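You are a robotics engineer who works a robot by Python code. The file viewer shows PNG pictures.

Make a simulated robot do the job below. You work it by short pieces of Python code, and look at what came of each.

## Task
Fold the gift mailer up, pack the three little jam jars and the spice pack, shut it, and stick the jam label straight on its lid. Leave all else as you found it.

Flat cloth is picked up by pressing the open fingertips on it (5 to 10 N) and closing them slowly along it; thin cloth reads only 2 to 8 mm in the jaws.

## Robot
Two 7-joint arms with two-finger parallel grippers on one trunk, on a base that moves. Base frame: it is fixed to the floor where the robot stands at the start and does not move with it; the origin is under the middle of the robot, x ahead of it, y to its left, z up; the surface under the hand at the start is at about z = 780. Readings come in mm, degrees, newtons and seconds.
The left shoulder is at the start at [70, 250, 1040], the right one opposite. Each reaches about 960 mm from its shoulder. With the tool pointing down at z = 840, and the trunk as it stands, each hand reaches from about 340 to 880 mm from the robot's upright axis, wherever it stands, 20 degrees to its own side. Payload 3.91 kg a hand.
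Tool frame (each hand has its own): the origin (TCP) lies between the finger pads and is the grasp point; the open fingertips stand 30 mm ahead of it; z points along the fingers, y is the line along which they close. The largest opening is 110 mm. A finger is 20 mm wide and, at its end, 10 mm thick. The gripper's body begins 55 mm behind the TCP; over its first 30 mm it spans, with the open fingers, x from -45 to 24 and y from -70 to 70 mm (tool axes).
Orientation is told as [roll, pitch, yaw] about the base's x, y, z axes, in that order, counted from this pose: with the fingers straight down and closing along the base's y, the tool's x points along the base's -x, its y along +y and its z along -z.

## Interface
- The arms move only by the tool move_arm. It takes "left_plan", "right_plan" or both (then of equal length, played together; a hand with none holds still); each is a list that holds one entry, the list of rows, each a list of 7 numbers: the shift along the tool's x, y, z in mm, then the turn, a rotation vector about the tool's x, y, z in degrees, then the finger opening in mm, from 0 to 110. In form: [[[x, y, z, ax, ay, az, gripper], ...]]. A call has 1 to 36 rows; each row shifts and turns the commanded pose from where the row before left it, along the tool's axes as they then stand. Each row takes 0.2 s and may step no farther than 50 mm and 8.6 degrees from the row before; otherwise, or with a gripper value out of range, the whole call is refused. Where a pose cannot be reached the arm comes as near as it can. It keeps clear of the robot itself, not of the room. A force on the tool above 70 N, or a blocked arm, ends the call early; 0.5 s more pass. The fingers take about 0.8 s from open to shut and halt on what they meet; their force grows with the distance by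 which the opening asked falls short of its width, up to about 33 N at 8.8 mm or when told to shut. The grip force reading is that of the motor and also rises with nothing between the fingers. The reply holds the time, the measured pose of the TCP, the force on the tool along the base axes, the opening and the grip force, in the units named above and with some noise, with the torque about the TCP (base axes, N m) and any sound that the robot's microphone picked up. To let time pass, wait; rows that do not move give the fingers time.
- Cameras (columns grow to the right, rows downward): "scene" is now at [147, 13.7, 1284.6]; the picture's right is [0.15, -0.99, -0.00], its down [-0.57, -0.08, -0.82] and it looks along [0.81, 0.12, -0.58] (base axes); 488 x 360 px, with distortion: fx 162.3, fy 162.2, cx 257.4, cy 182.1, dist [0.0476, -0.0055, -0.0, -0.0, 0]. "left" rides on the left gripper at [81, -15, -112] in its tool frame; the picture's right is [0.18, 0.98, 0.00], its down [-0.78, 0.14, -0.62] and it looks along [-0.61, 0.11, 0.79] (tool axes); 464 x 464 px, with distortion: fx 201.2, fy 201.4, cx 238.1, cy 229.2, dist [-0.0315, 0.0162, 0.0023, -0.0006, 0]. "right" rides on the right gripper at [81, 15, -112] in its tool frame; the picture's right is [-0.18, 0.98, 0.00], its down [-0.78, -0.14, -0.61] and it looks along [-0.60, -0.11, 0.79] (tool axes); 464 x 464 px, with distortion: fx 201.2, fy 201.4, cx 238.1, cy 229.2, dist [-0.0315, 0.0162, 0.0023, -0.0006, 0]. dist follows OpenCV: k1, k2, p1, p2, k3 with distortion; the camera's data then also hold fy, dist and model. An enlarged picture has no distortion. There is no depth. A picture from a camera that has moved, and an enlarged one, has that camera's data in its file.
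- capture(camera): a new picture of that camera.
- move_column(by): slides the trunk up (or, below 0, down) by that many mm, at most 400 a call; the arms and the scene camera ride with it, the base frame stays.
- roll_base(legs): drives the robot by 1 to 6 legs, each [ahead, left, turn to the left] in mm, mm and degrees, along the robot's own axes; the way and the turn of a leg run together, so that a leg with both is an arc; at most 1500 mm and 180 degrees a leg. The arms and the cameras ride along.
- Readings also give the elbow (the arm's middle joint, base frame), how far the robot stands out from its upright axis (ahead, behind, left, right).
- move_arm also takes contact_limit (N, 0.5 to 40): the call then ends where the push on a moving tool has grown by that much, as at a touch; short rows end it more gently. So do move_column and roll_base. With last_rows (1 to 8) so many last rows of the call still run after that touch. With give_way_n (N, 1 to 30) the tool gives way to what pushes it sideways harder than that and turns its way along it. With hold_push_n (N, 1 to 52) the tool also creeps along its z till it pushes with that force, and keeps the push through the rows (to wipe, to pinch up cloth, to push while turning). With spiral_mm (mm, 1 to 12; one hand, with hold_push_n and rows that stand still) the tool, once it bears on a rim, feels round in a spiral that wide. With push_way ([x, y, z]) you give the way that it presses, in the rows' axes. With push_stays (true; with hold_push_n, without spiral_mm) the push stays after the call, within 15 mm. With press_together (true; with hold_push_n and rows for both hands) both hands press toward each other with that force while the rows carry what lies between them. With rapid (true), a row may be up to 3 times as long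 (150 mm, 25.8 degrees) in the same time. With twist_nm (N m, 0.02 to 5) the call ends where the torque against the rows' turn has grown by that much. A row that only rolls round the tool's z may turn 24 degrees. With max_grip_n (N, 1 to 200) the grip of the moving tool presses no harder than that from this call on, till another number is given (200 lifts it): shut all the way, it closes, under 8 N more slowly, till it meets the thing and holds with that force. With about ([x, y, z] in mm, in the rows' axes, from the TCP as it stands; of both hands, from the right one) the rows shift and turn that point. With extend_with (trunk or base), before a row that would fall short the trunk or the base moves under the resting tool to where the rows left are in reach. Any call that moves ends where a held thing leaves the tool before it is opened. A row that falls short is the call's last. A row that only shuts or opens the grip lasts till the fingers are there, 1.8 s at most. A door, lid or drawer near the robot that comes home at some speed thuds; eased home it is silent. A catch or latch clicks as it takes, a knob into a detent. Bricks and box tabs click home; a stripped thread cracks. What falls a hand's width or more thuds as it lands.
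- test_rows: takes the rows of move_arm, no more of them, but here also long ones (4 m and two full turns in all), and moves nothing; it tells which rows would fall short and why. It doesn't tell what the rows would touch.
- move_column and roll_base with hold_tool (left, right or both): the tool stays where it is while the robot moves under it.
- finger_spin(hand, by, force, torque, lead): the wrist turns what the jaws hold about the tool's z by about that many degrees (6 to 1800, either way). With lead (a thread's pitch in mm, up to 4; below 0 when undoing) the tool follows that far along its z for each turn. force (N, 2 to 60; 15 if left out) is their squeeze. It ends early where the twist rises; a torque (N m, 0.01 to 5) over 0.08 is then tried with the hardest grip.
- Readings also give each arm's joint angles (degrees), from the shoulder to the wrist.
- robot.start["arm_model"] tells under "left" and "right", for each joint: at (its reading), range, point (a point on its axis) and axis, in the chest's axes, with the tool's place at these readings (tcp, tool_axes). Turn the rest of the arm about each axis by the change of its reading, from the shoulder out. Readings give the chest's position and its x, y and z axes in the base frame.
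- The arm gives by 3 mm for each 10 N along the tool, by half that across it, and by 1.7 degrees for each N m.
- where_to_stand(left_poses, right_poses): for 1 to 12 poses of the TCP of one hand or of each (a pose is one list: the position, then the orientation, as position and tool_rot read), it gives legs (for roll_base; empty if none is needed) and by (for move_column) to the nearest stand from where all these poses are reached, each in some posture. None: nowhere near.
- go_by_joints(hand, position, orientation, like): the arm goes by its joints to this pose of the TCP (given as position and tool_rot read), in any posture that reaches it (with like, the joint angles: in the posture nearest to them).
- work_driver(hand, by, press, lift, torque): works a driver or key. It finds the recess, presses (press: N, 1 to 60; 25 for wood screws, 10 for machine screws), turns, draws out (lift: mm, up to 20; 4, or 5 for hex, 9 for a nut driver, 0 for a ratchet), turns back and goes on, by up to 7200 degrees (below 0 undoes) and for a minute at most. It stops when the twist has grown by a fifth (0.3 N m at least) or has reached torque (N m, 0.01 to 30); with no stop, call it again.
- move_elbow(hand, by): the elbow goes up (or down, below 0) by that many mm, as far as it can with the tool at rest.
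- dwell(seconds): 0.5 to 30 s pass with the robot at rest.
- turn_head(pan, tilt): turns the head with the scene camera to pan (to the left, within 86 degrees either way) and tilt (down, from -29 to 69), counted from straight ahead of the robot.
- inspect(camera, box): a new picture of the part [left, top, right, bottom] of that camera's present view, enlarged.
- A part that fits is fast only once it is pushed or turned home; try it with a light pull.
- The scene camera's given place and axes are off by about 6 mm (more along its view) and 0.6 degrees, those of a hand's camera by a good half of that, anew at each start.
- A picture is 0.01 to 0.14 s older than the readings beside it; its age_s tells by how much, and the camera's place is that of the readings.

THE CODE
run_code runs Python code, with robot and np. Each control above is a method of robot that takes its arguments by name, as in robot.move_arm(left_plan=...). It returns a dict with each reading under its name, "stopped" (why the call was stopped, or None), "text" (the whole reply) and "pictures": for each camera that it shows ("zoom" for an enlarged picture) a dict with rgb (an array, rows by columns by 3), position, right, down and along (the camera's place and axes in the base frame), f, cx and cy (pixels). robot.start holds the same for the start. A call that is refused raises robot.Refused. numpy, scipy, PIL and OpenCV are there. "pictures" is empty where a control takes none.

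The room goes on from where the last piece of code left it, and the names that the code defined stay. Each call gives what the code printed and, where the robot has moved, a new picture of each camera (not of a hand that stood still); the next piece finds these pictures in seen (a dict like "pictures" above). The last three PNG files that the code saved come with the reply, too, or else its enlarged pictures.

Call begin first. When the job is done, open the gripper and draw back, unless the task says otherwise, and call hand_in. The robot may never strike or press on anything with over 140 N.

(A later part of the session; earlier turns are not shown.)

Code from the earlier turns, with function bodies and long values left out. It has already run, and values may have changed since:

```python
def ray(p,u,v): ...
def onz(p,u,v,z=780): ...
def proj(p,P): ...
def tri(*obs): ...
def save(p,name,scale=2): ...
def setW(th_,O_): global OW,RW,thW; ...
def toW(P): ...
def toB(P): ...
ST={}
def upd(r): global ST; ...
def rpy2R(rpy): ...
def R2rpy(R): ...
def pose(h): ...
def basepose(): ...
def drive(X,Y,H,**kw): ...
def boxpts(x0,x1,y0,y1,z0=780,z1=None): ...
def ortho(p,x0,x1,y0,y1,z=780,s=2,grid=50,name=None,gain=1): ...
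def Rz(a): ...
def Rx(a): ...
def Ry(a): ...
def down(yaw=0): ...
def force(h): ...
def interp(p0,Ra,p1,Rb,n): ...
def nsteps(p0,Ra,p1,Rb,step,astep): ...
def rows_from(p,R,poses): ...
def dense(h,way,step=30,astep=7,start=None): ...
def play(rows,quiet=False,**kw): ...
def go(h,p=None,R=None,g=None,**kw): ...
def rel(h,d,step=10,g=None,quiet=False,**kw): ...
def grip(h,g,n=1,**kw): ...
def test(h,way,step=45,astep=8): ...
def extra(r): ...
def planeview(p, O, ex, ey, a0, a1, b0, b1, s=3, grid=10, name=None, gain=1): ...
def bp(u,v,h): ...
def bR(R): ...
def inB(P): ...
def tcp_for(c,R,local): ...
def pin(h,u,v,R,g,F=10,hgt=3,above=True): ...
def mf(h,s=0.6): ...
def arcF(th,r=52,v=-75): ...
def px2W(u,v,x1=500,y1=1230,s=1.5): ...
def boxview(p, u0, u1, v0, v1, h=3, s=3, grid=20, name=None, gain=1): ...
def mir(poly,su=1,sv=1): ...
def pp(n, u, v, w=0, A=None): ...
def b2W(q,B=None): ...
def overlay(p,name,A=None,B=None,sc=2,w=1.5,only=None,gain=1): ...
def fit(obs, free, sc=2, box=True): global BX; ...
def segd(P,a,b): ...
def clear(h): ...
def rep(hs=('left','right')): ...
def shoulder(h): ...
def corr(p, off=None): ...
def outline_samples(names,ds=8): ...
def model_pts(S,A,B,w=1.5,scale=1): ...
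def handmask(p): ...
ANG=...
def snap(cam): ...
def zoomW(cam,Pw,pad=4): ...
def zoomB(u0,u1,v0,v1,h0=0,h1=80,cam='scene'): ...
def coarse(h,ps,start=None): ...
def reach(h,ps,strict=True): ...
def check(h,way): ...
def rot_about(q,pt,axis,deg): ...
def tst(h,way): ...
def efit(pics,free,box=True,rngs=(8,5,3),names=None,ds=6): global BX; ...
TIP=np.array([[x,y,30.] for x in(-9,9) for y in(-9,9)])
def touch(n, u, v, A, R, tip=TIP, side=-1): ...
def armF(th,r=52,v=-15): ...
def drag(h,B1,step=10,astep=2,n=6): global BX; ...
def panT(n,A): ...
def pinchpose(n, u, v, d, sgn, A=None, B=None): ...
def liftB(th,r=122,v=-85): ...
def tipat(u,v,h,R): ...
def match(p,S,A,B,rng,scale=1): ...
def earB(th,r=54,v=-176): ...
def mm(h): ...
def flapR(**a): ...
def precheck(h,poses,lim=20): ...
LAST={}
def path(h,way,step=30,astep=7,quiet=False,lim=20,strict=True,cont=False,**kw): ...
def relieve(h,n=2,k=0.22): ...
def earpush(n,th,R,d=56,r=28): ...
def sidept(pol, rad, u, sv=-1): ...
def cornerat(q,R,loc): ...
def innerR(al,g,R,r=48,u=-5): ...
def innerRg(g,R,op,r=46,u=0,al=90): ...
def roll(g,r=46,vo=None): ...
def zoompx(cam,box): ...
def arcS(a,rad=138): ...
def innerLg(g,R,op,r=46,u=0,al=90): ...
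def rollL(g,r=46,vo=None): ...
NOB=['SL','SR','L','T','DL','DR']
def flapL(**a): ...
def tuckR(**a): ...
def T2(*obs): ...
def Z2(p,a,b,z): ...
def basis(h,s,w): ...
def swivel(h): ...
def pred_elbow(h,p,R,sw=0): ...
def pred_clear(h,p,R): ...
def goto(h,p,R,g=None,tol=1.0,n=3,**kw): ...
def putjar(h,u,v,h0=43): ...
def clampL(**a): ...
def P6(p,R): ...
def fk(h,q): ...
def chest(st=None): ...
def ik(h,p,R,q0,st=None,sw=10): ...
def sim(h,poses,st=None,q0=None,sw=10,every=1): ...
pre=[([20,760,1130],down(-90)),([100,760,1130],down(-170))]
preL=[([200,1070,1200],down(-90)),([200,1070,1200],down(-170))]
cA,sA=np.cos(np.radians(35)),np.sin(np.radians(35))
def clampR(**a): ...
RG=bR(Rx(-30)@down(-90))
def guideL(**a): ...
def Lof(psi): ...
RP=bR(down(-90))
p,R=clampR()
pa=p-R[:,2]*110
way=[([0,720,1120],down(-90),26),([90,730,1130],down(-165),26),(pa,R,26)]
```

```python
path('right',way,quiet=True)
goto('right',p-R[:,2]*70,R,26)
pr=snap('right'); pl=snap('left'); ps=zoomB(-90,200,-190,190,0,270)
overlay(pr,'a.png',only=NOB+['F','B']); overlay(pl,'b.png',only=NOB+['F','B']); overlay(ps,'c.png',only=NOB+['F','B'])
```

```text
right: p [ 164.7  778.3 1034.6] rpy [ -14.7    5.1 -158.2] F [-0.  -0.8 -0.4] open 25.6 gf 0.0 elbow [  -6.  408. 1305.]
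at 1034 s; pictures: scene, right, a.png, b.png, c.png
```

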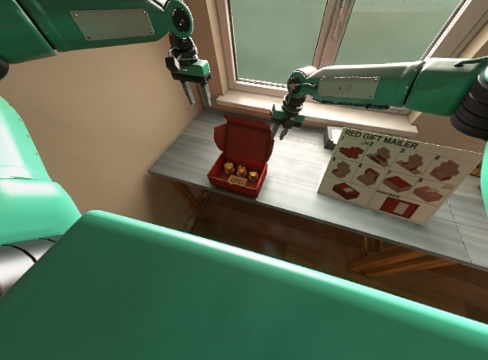

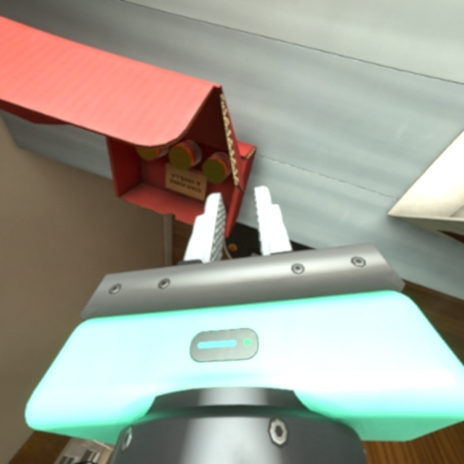

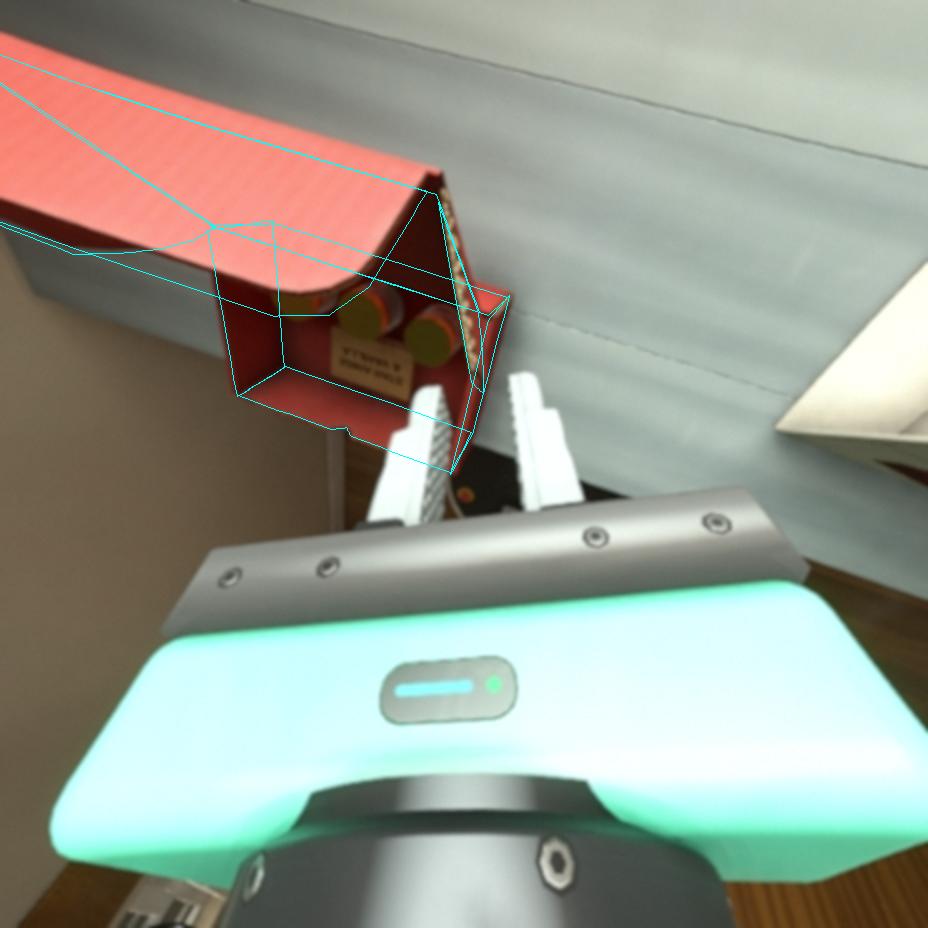

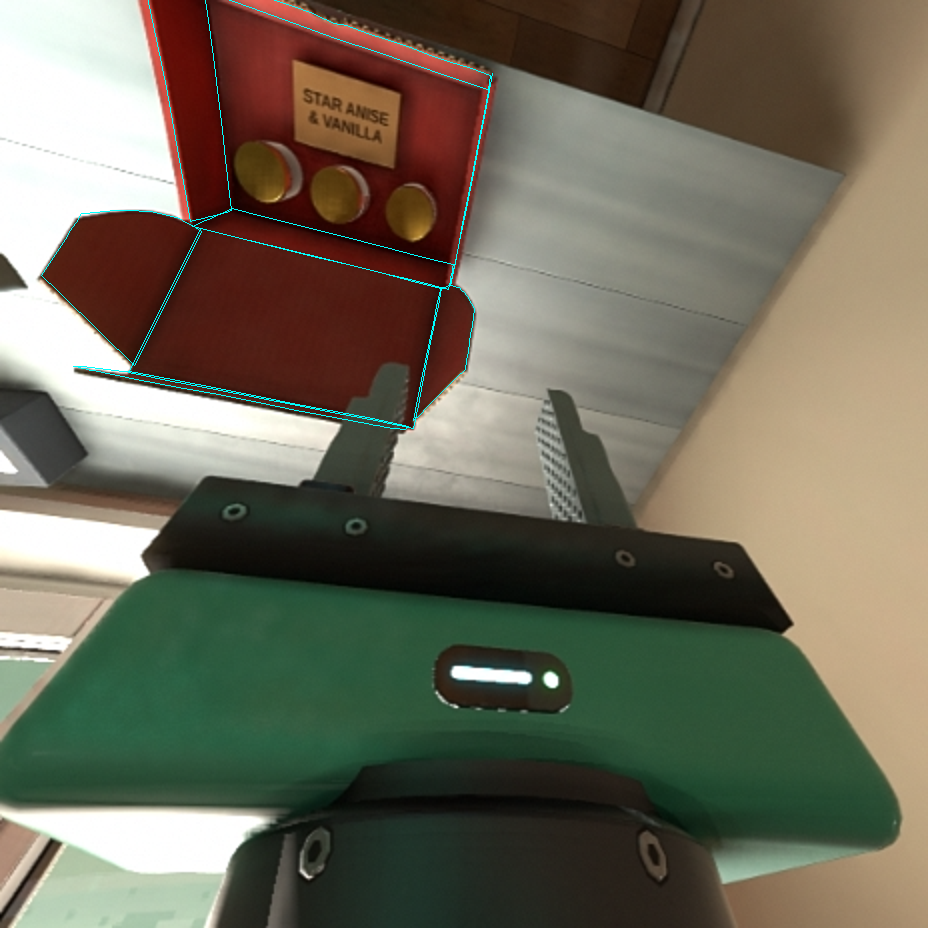

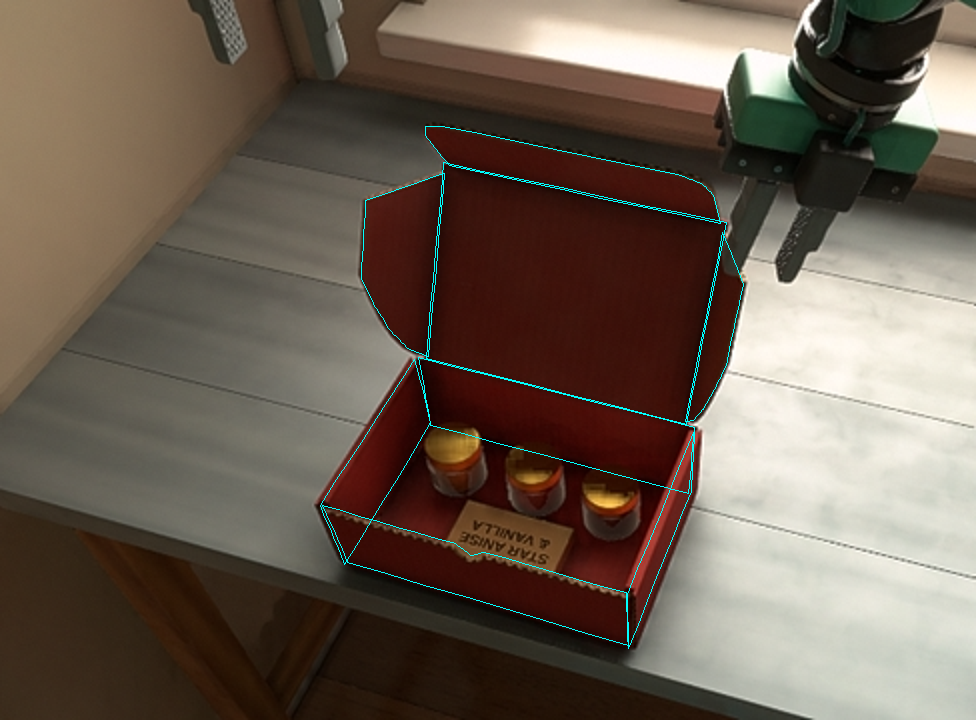

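```python
efit([pr,pl,ps],['B','L','T','DL','DR'],names=NOB,box=False,rngs=(12,8,5,3))
overlay(pr,'a.png',only=NOB,w=-1.5)
p,R=clampR()
goto('right',p-R[:,2]*55,R,24)
r=go('right',p,R,24,step=8,contact_limit=3)
print(pose('right')[0]-p)
pr=snap('right'); overlay(pr,'b.png',only=NOB,w=-1.5)
```

```text
efit n [12, 64, 92] res 0.39 BX [ 70.8 934.5  -0.8] {'B': 85.9, 'L': -28.9, 'T': 64.5, 'DL': 62.7, 'DR': 62.5}
 right: p [ 165.8  782.4 1019.3] rpy [ -14.8    4.8 -158.5] F [ 0.1 -0.2  0. ] open 23.6 gf 0.0 elbow [  -5.  417. 1301.]
 right: p [161.4 798.2 967.5] rpy [ -14.8    4.9 -158.4] F [-0.6  0.7  0.4] open 23.6 gf 0.1 elbow [  -2.  434. 1273.]
[-2.4  0.2  0.3]
at 1040 s; pictures: scene, right, a.png, b.png
```

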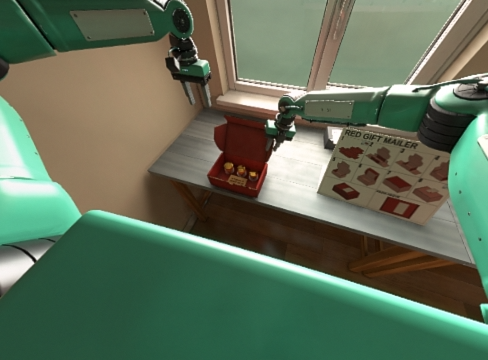

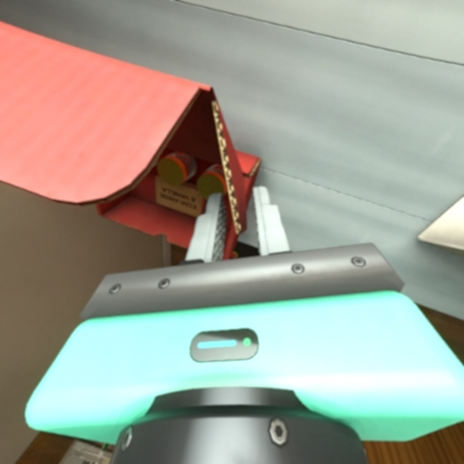

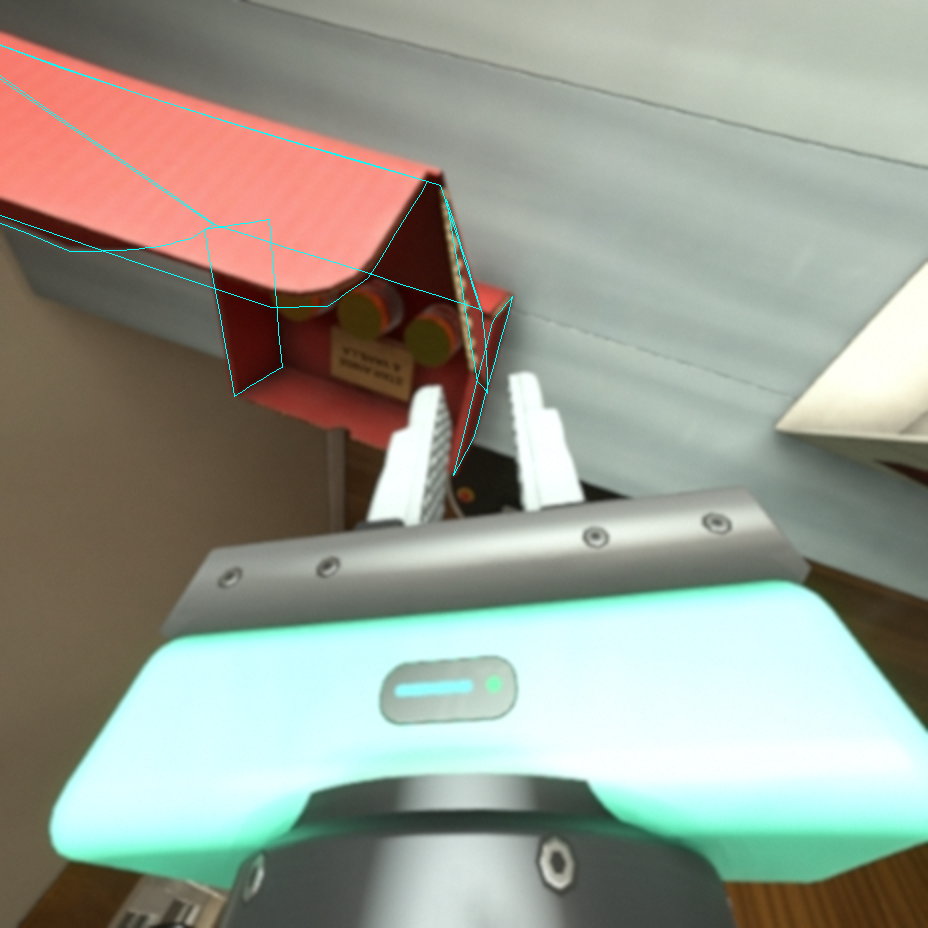

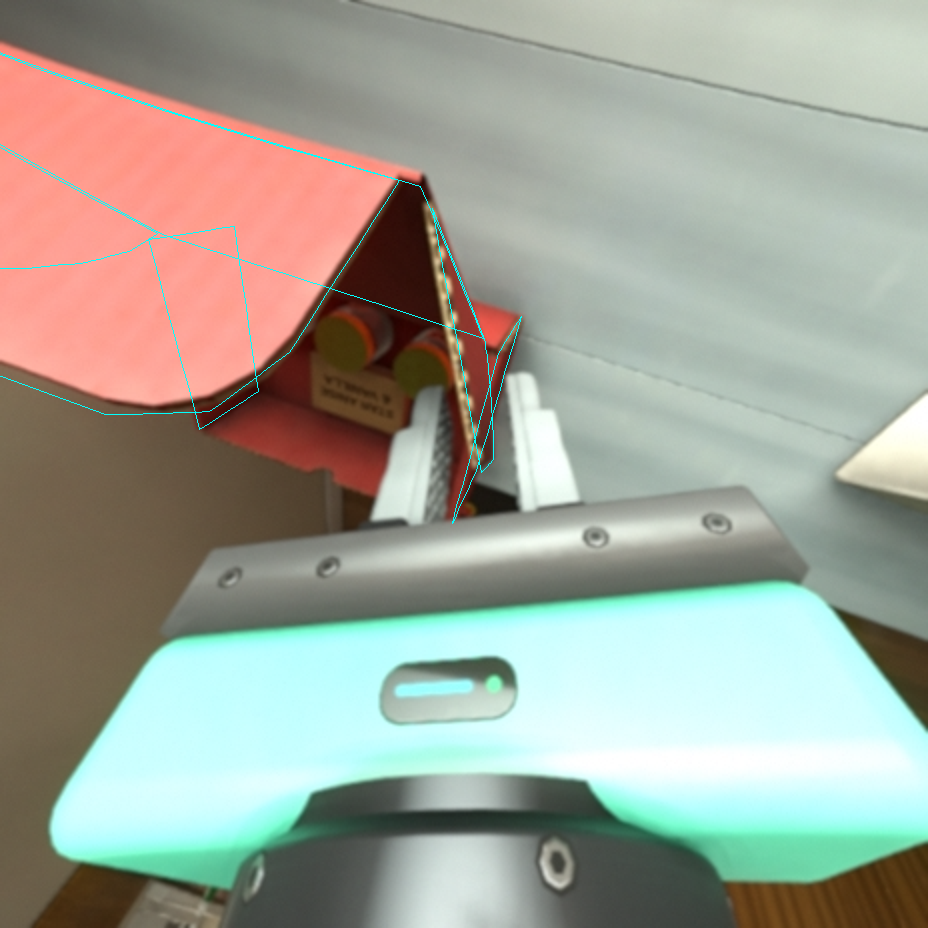

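```python
goto('right',p,R,24)
grip('right',0,n=8,max_grip_n=12); print(mf('right'))
way=[(*clampR(DR=a),0) for a in np.linspace(ANG['DR'],92,9)[1:]]
r=path('right',way,step=8,astep=4,cont=True)
ANG['DR']=92.
print(mf('right'), ST['right_moment'])
pl=snap('left'); ps=zoomB(-90,200,-190,190,0,270)
overlay(pl,'b.png',only=NOB+['F','B']); overlay(ps,'c.png',only=NOB+['F','B'])
```

```text
right: p [164.  797.9 968.1] rpy [ -14.6    4.7 -158.5] F [-0.2 -0.   0.4] open 23.6 gf 0.0 elbow [  -1.  436. 1270.]
 right: p [164.1 798.  967.6] rpy [ -14.7    4.6 -158.5] F [-0.9 -0.1  0.6] open 2.6 gf 13.8 elbow [  -3.  436. 1269.]
[-1.1  0.7  0.1]
 right: p [160.6 826.4 971.1] rpy [  1.3   2.1 177.5] F [1.4 0.6 3.2] open 2.6 gf 13.9 elbow [ -18.  522. 1292.]
[ 1.  -0.1  3.1] [-0.04, -0.04, 0.07]
at 1050 s; pictures: scene, right, b.png, c.png
```

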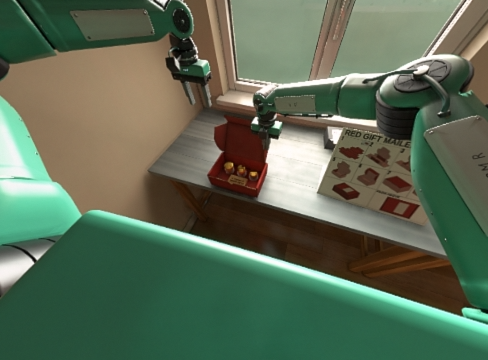

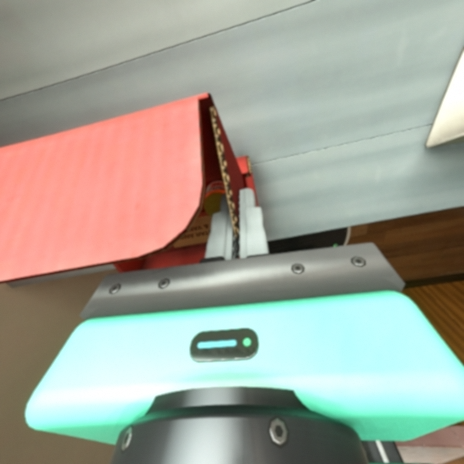

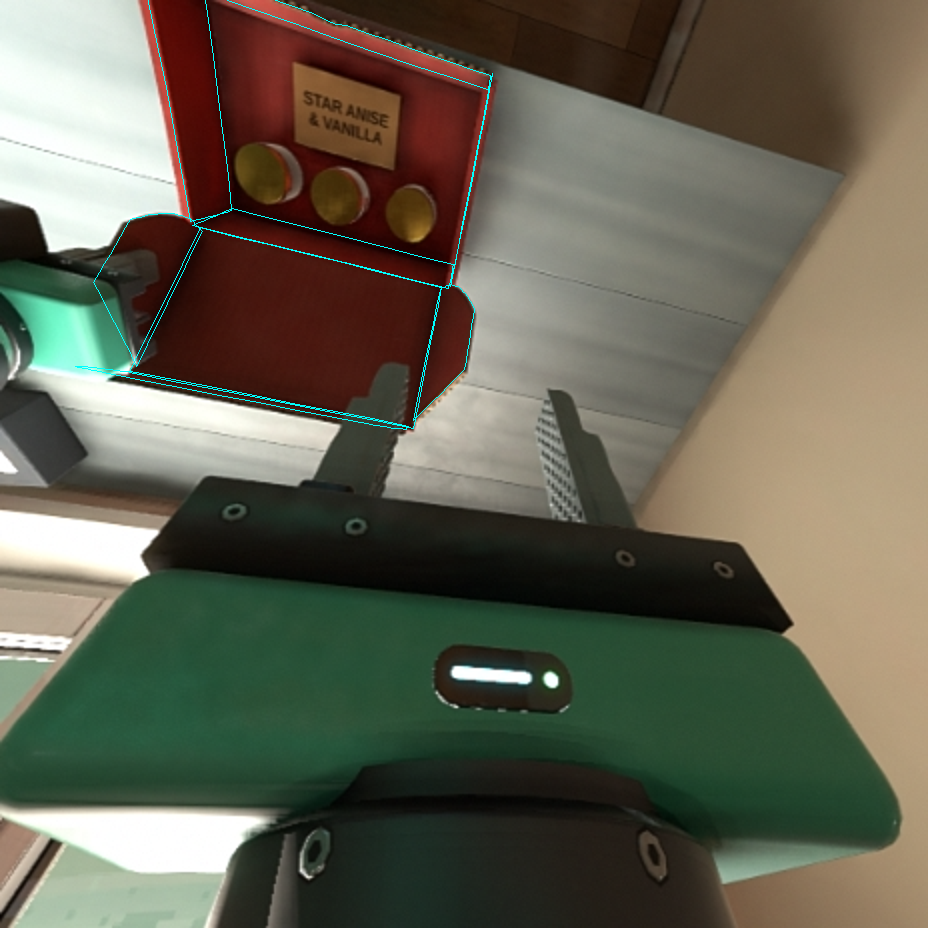

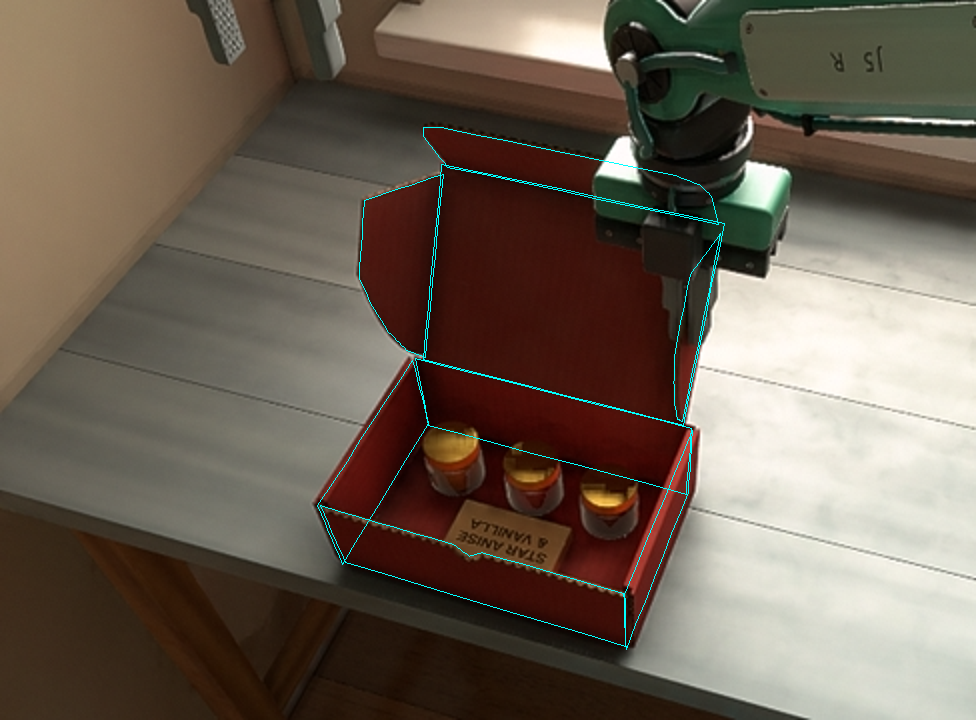

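```python
def swing(psi,step=4):
    L1=Lof(psi); n=max(1,int(np.ceil(abs(L1-ANG['L'])/step)))
    way=[(*clampR(L=a),0) for a in np.linspace(ANG['L'],L1,n+1)[1:]]
    r=path('right',way,step=10,astep=step+.1,cont=True,quiet=True); ANG['L']=float(L1)
    print(psi,'F',mf('right'),'M',ST['right_moment'],'err',(pose('right')[0]-way[-1][0]).round(1),ST['right_joint angles'],ST['right_opening']); return r
swing(108); swing(95); swing(82)
pl=snap('left'); ps=zoomB(-90,200,-190,190,0,270)
overlay(pl,'b.png',only=NOB+['F','B']); overlay(ps,'c.png',only=NOB+['F','B'])
```

```text
108 F [0.6 0.3 2.5] M [-0.01, -0.07, 0.05] err [0.9 0.2 0.6] [105.0, -9.2, -124.1, 76.0, -83.8, 59.1, 89.7] 2.6
95 F [-0.3 -1.9  5.5] M [-0.16, -0.07, -0.07] err [-0.1  0.2 -0. ] [105.0, -9.7, -123.8, 85.8, -104.0, 61.9, 109.1] 2.6
82 F [-1.9 -0.4  6.2] M [-0.16, -0.17, 0.04] err [1.6 1.  0.4] [101.3, -11.0, -123.8, 92.0, -123.1, 71.6, 123.6] 2.6
at 1055 s; pictures: scene, right, b.png, c.png
```

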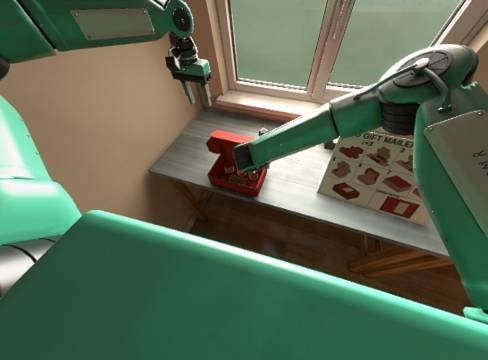

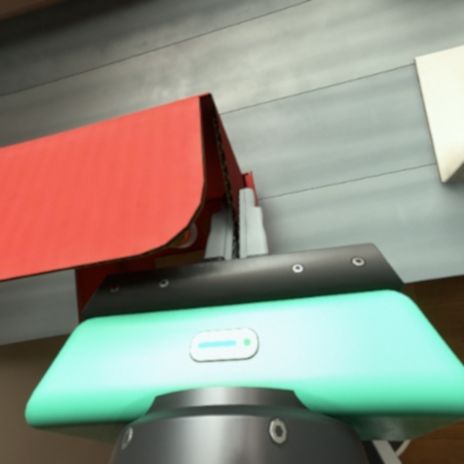

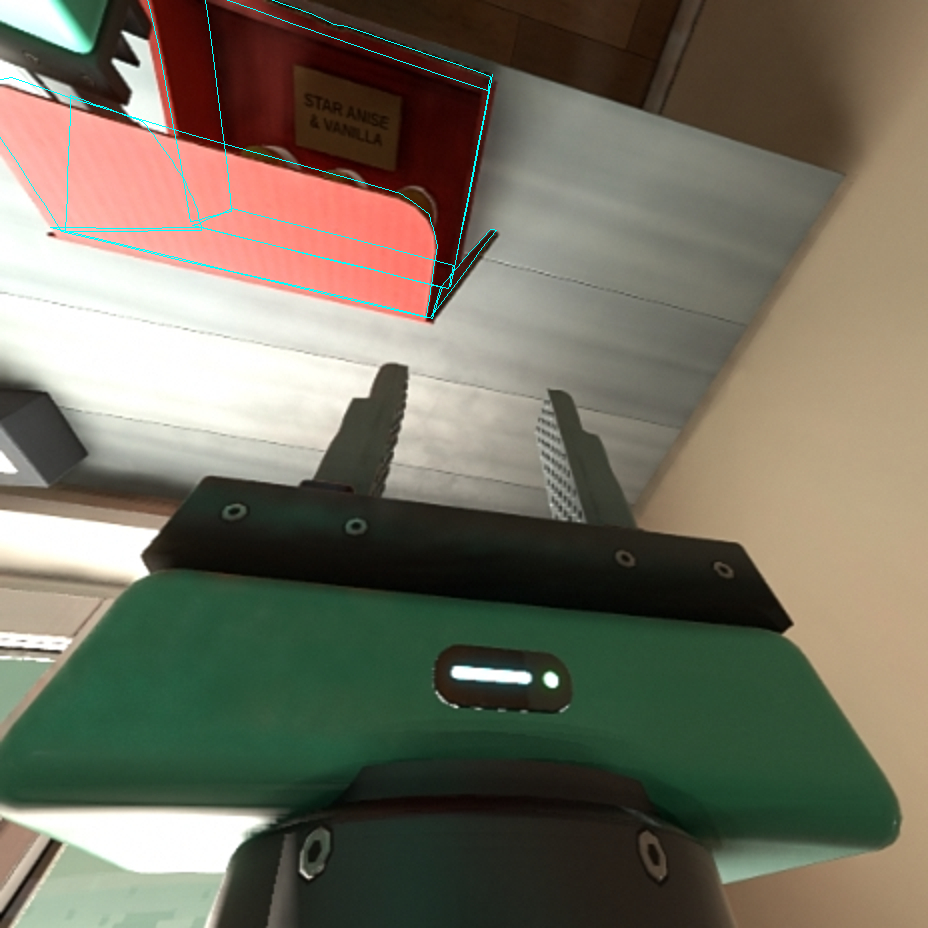

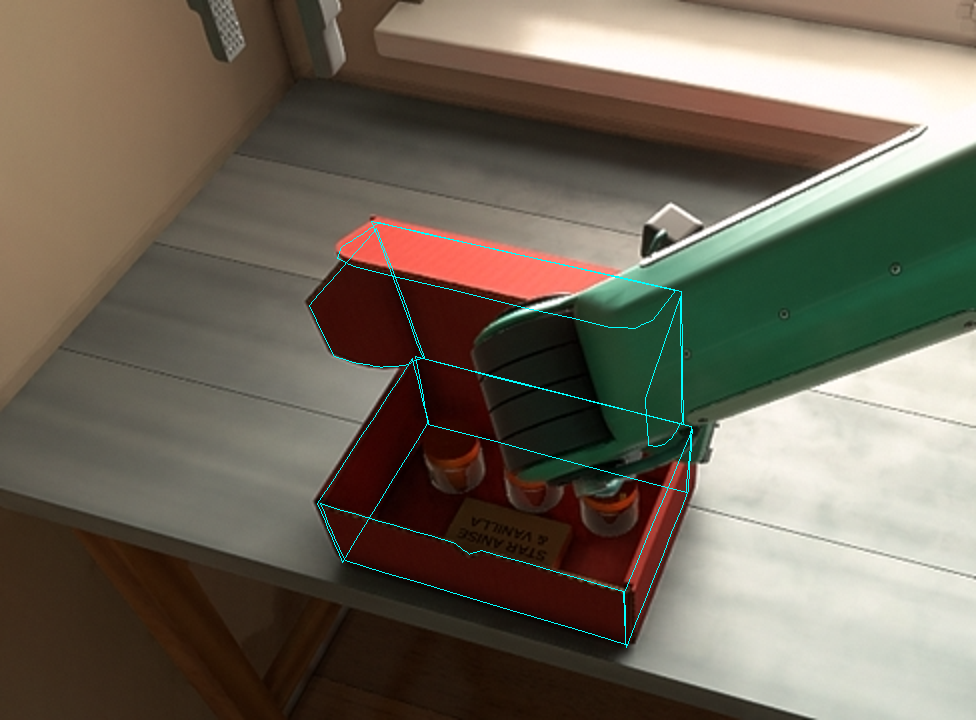

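```python
p,R=guideL(); print(p)
way=[([130,1110,1120],down(-90),0),(p+[0,35,90],R,0),(p+[0,22,5],R,0)]
check('left',way+[(*guideL(DL=94),0),(*guideL(DL=94,L=Lof(54)),0)])
path('left',way,quiet=True)
goto('left',p+[0,14,0],R,0)
pl=snap('left'); overlay(pl,'b.png',only=NOB+['F','B','PL'],w=-1.5)
ps=zoomB(-90,200,-190,220,0,270); overlay(ps,'c.png',only=NOB+['F','B'])
```

```text
[ 110.5 1088.3  971.4]
left card 474 wall 62 reach 624 ok
 left: p [ 108.5 1102.4  971.8] rpy [  0.3 -29.7 -90.8] F [ 0.1 -0.4  0. ] open 0.2 gf 0.0 elbow [-244. 1267. 1236.]
at 1065 s; pictures: scene, left, b.png, c.png
```

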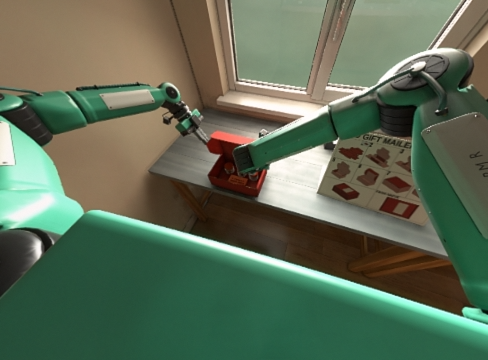

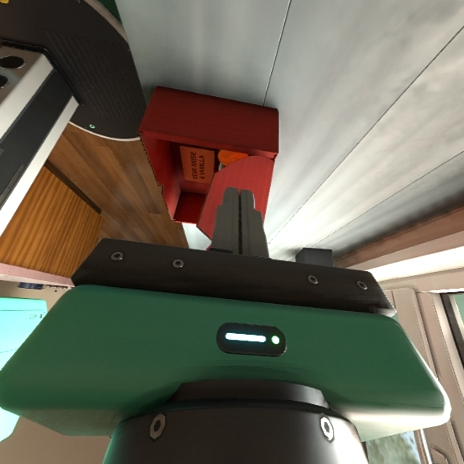

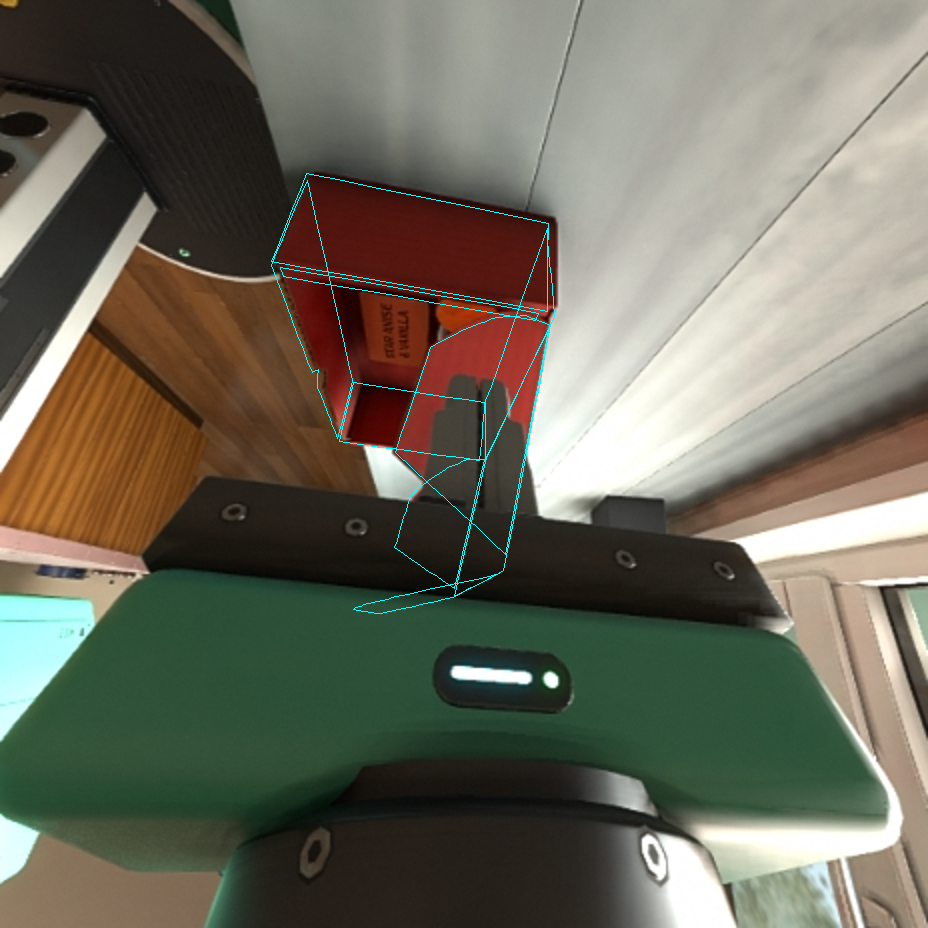

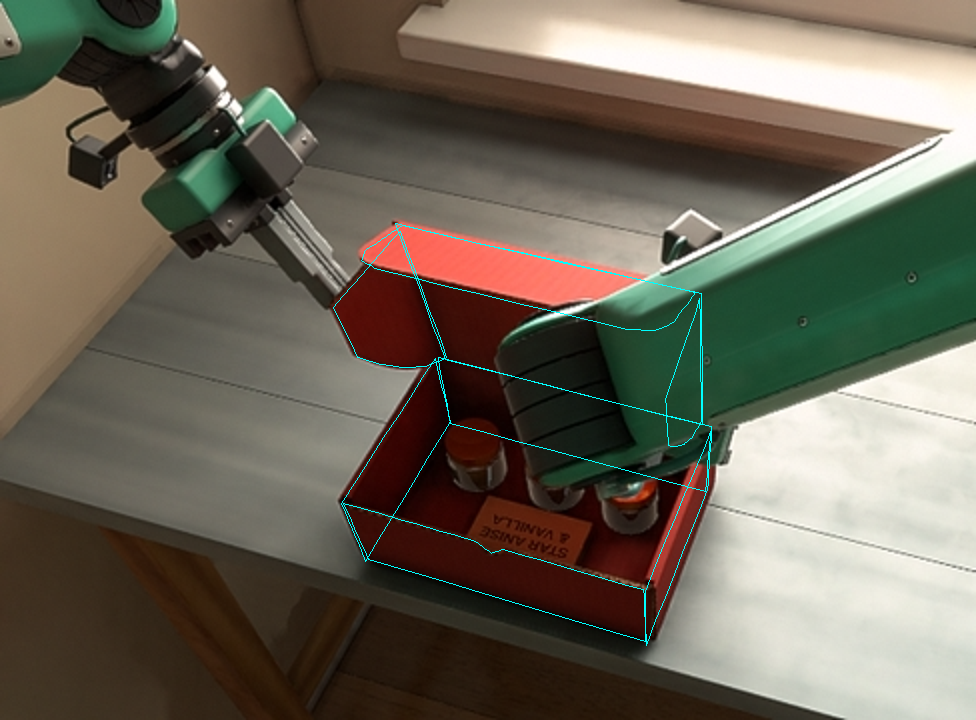

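```python
way=[(*guideL(DL=a),0) for a in np.linspace(ANG['DL'],93,7)]
r=path('left',way,step=6,cont=True)
ANG['DL']=93.
print('L',mf('left'),'R',mf('right'),pose('left')[0]-way[-1][0])
pl=snap('left'); overlay(pl,'b.png',only=NOB+['F','B','PL'],w=-1.5)
ps=zoomB(-40,100,30,160,40,260); overlay(ps,'c.png',only=['L','DL','T','PL','IL','SL'],gain=1.8)
```

```text
left: p [  92.7 1067.7  970.1] rpy [  0.2 -29.5 -90.7] F [-0.6  1.7 -0.4] open 0.2 gf 0.1 elbow [-250. 1271. 1240.]
L [-0.2  1.5  0.3] R [-1.1  0.3  3.7] [-1.4  1.7 -0.6]
at 1069 s; pictures: scene, left, b.png, c.png
```

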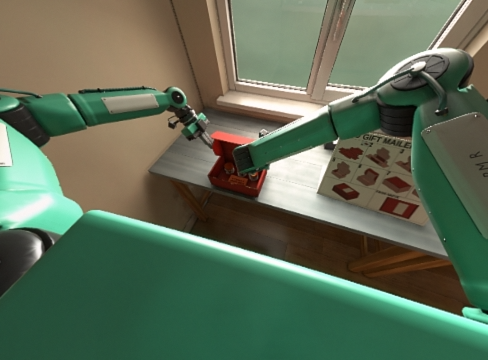

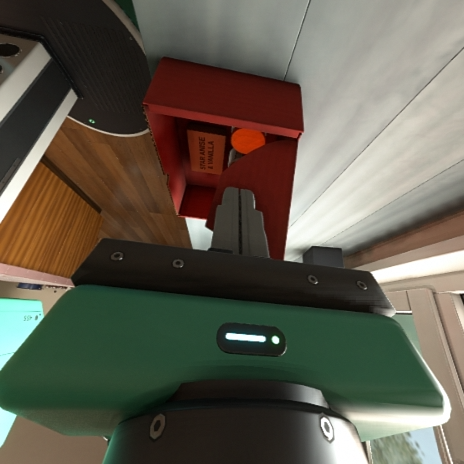

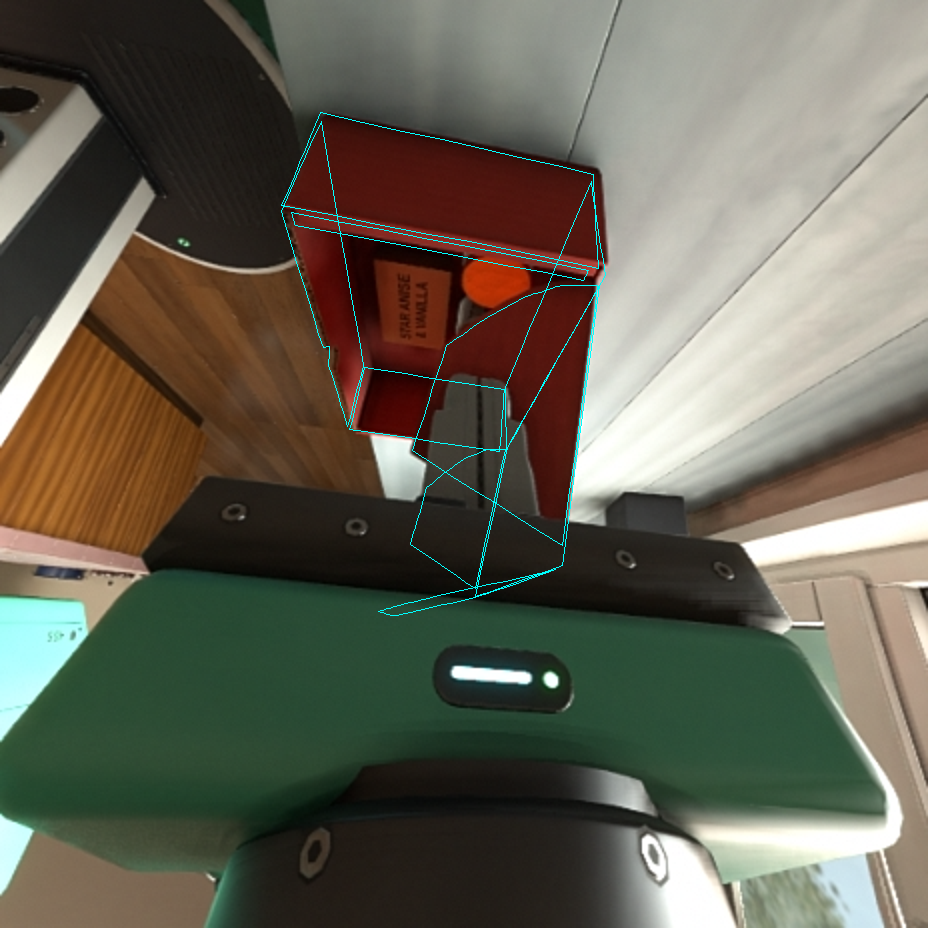

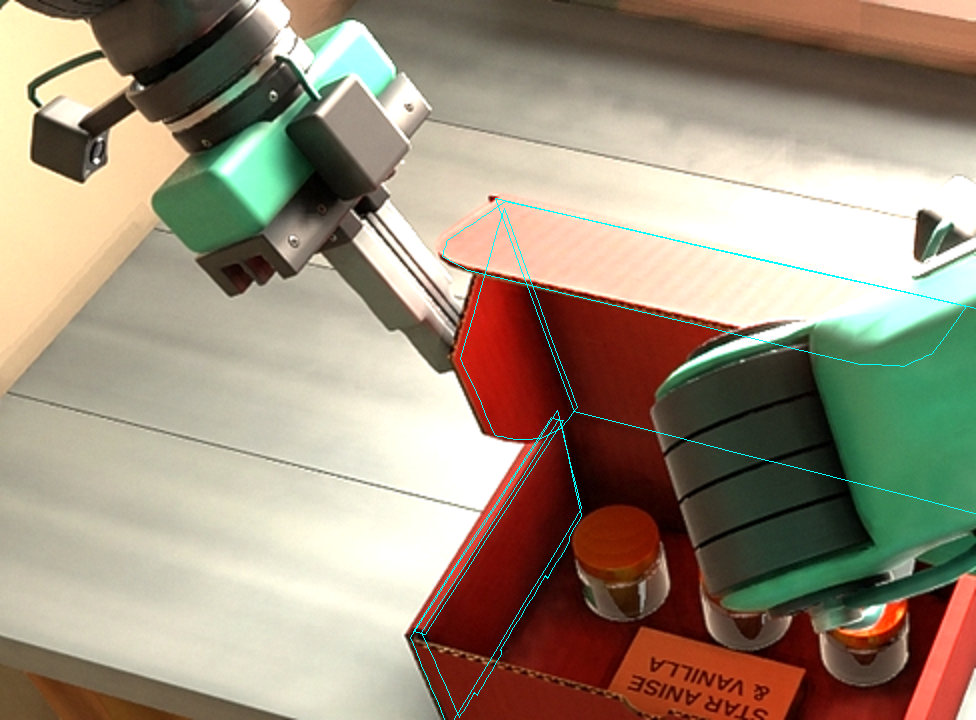

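```python
path('left',[(*guideL(DL=96),0)],step=2,cont=True,quiet=True); ANG['DL']=96.
def swing2(psi,step=2.5):
    L1=Lof(psi); n=max(1,int(np.ceil(abs(L1-ANG['L'])/step))); As=np.linspace(ANG['L'],L1,n+1)[1:]
    wr=[(*clampR(L=a),0) for a in As]; wl=[(*guideL(L=a),0) for a in As]
    precheck('left',wl); reach('right',wr); reach('left',wl)
    rows={'right':rows_from(*LAST['right'],wr),'left':rows_from(*LAST['left'],wl)}
    LAST['right']=wr[-1][:2]; LAST['left']=wl[-1][:2]
    r=play(rows,quiet=True); ANG['L']=float(L1)
    print(psi,'FR',mf('right'),'M',ST['right_moment'],'FL',mf('left'),'errR',(pose('right')[0]-wr[-1][0]).round(1),'errL',(pose('left')[0]-wl[-1][0]).round(1),ST['right_joint angles']); return r
swing2(74); swing2(68); swing2(63)
pl=snap('left'); overlay(pl,'b.png',only=['L','DL','T','SL','F','B'],w=-1.5,gain=1.5)
ps=zoomB(-80,100,-130,130,0,230); save(ps,'c.png')
```

```text
74 FR [ 1.5 -1.4  1.2] M [0.0, -0.12, -0.01] FL [-0.2  1.   0.1] errR [ 1.2  0.2 -0.5] errL [-1.8  2.9 -1.4] [95.1, -11.1, -122.7, 93.7, -135.2, 81.3, 127.8]
68 FR [ 0.2 -1.6  3.1] M [-0.02, -0.14, 0.0] FL [0.2 1.7 0.2] errR [ 0.1 -0.   0.6] errL [0.3 2.7 0.5] [93.8, -13.5, -125.8, 94.1, -140.4, 85.5, 132.8]
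63 FR [-0.5 -1.3  3.6] M [0.03, -0.13, 0.05] FL [0.1 0.8 0.1] errR [-0.8  0.3 -0.2] errL [-1.1  3.9  0.5] [91.5, -13.6, -125.6, 95.0, -146.0, 91.0, 133.5]
at 1076 s; pictures: scene, right, left, b.png, c.png
```

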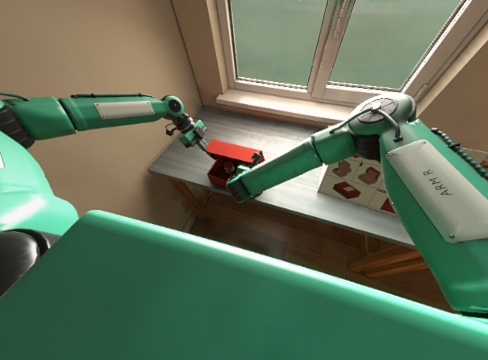

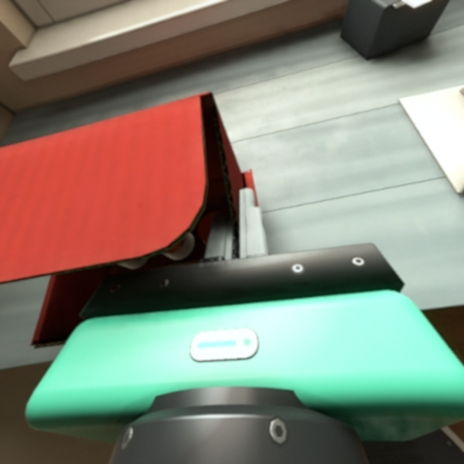

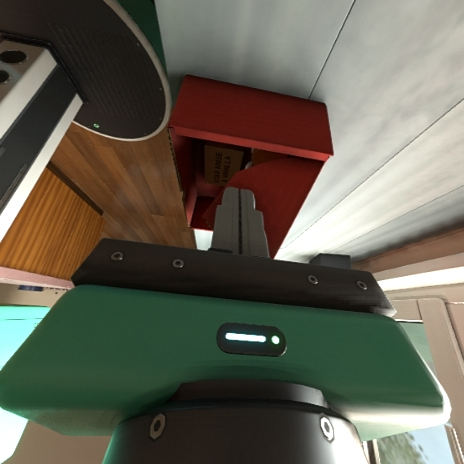

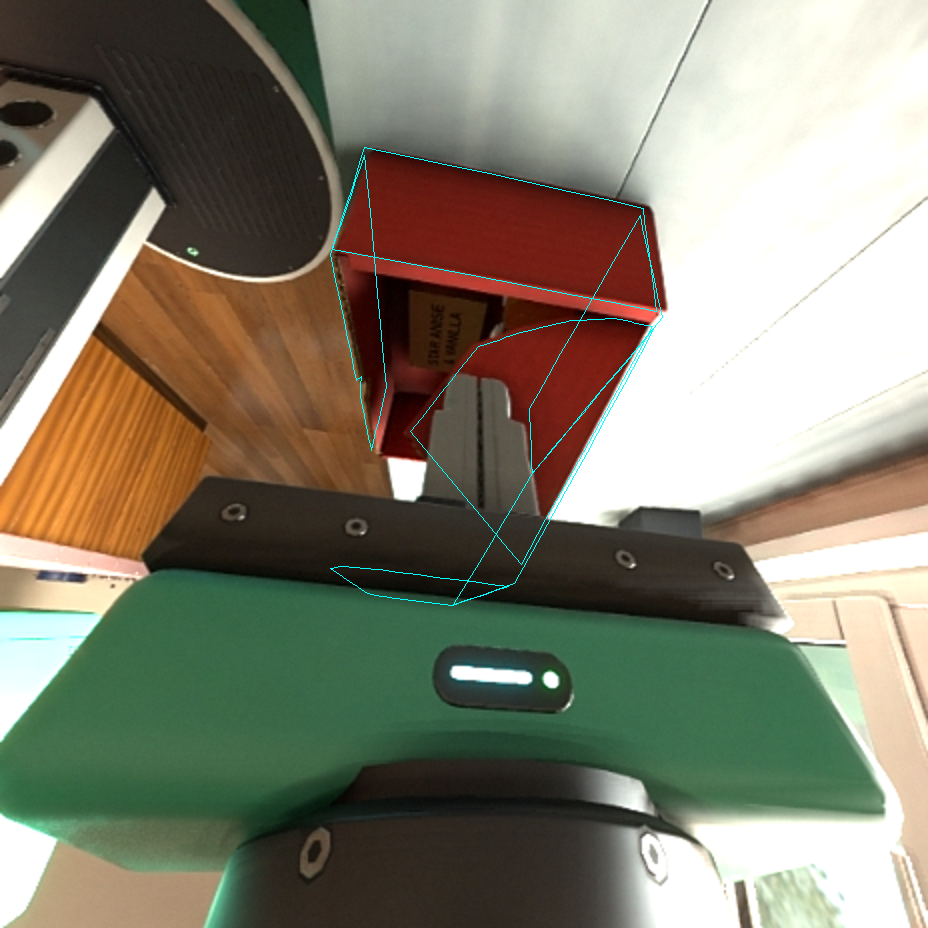

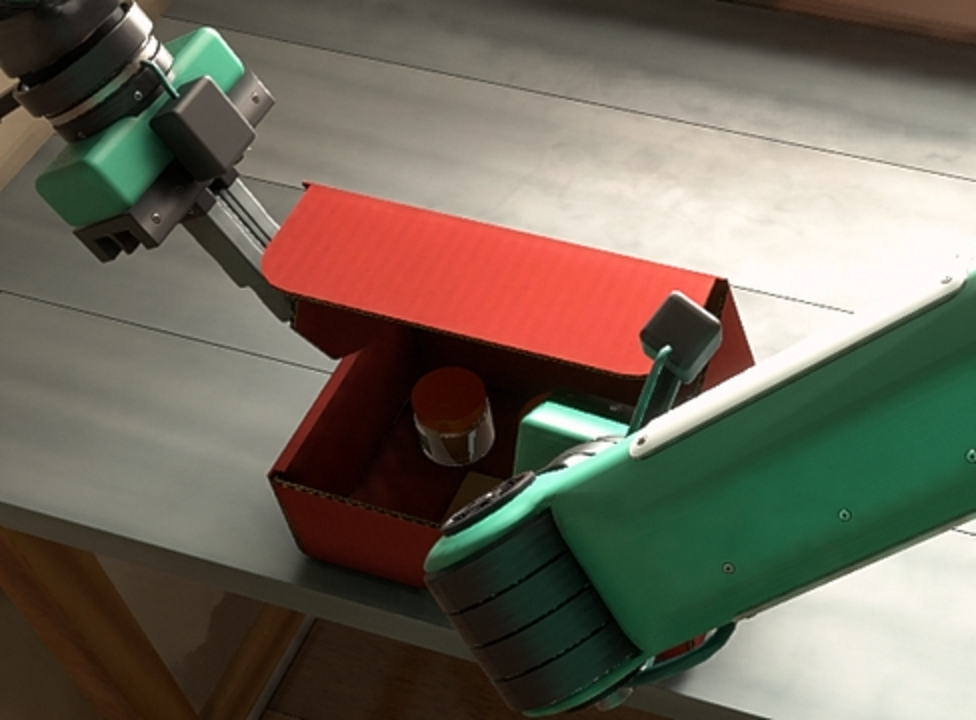

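```python
swing2(56); swing2(50)
pl=snap('left'); overlay(pl,'b.png',only=['L','DL','T','SL','F','B'],w=-1.5,gain=1.5)
ps=zoomB(-80,100,-130,130,0,230); save(ps,'c.png')
pr=snap('right'); save(pr,'a.png')
```

```text
56 FR [-1.2 -1.5  2.8] M [0.15, -0.12, 0.07] FL [-0.6  1.6 -0.2] errR [0.6 0.2 0.4] errL [-2.5  2.4  0.1] [89.3, -16.5, -129.5, 93.4, -150.8, 95.8, 137.6]
50 FR [ 1.3 -2.8  2.7] M [0.06, -0.19, -0.03] FL [ 0.1  1.5 -0.2] errR [ 0.2  0.3 -0.1] errL [-2.2  2.6 -0.6] [87.1, -19.1, -133.3, 91.3, -154.6, 100.0, 140.4]
at 1080 s; pictures: scene, right, left, b.png, c.png, a.png
```

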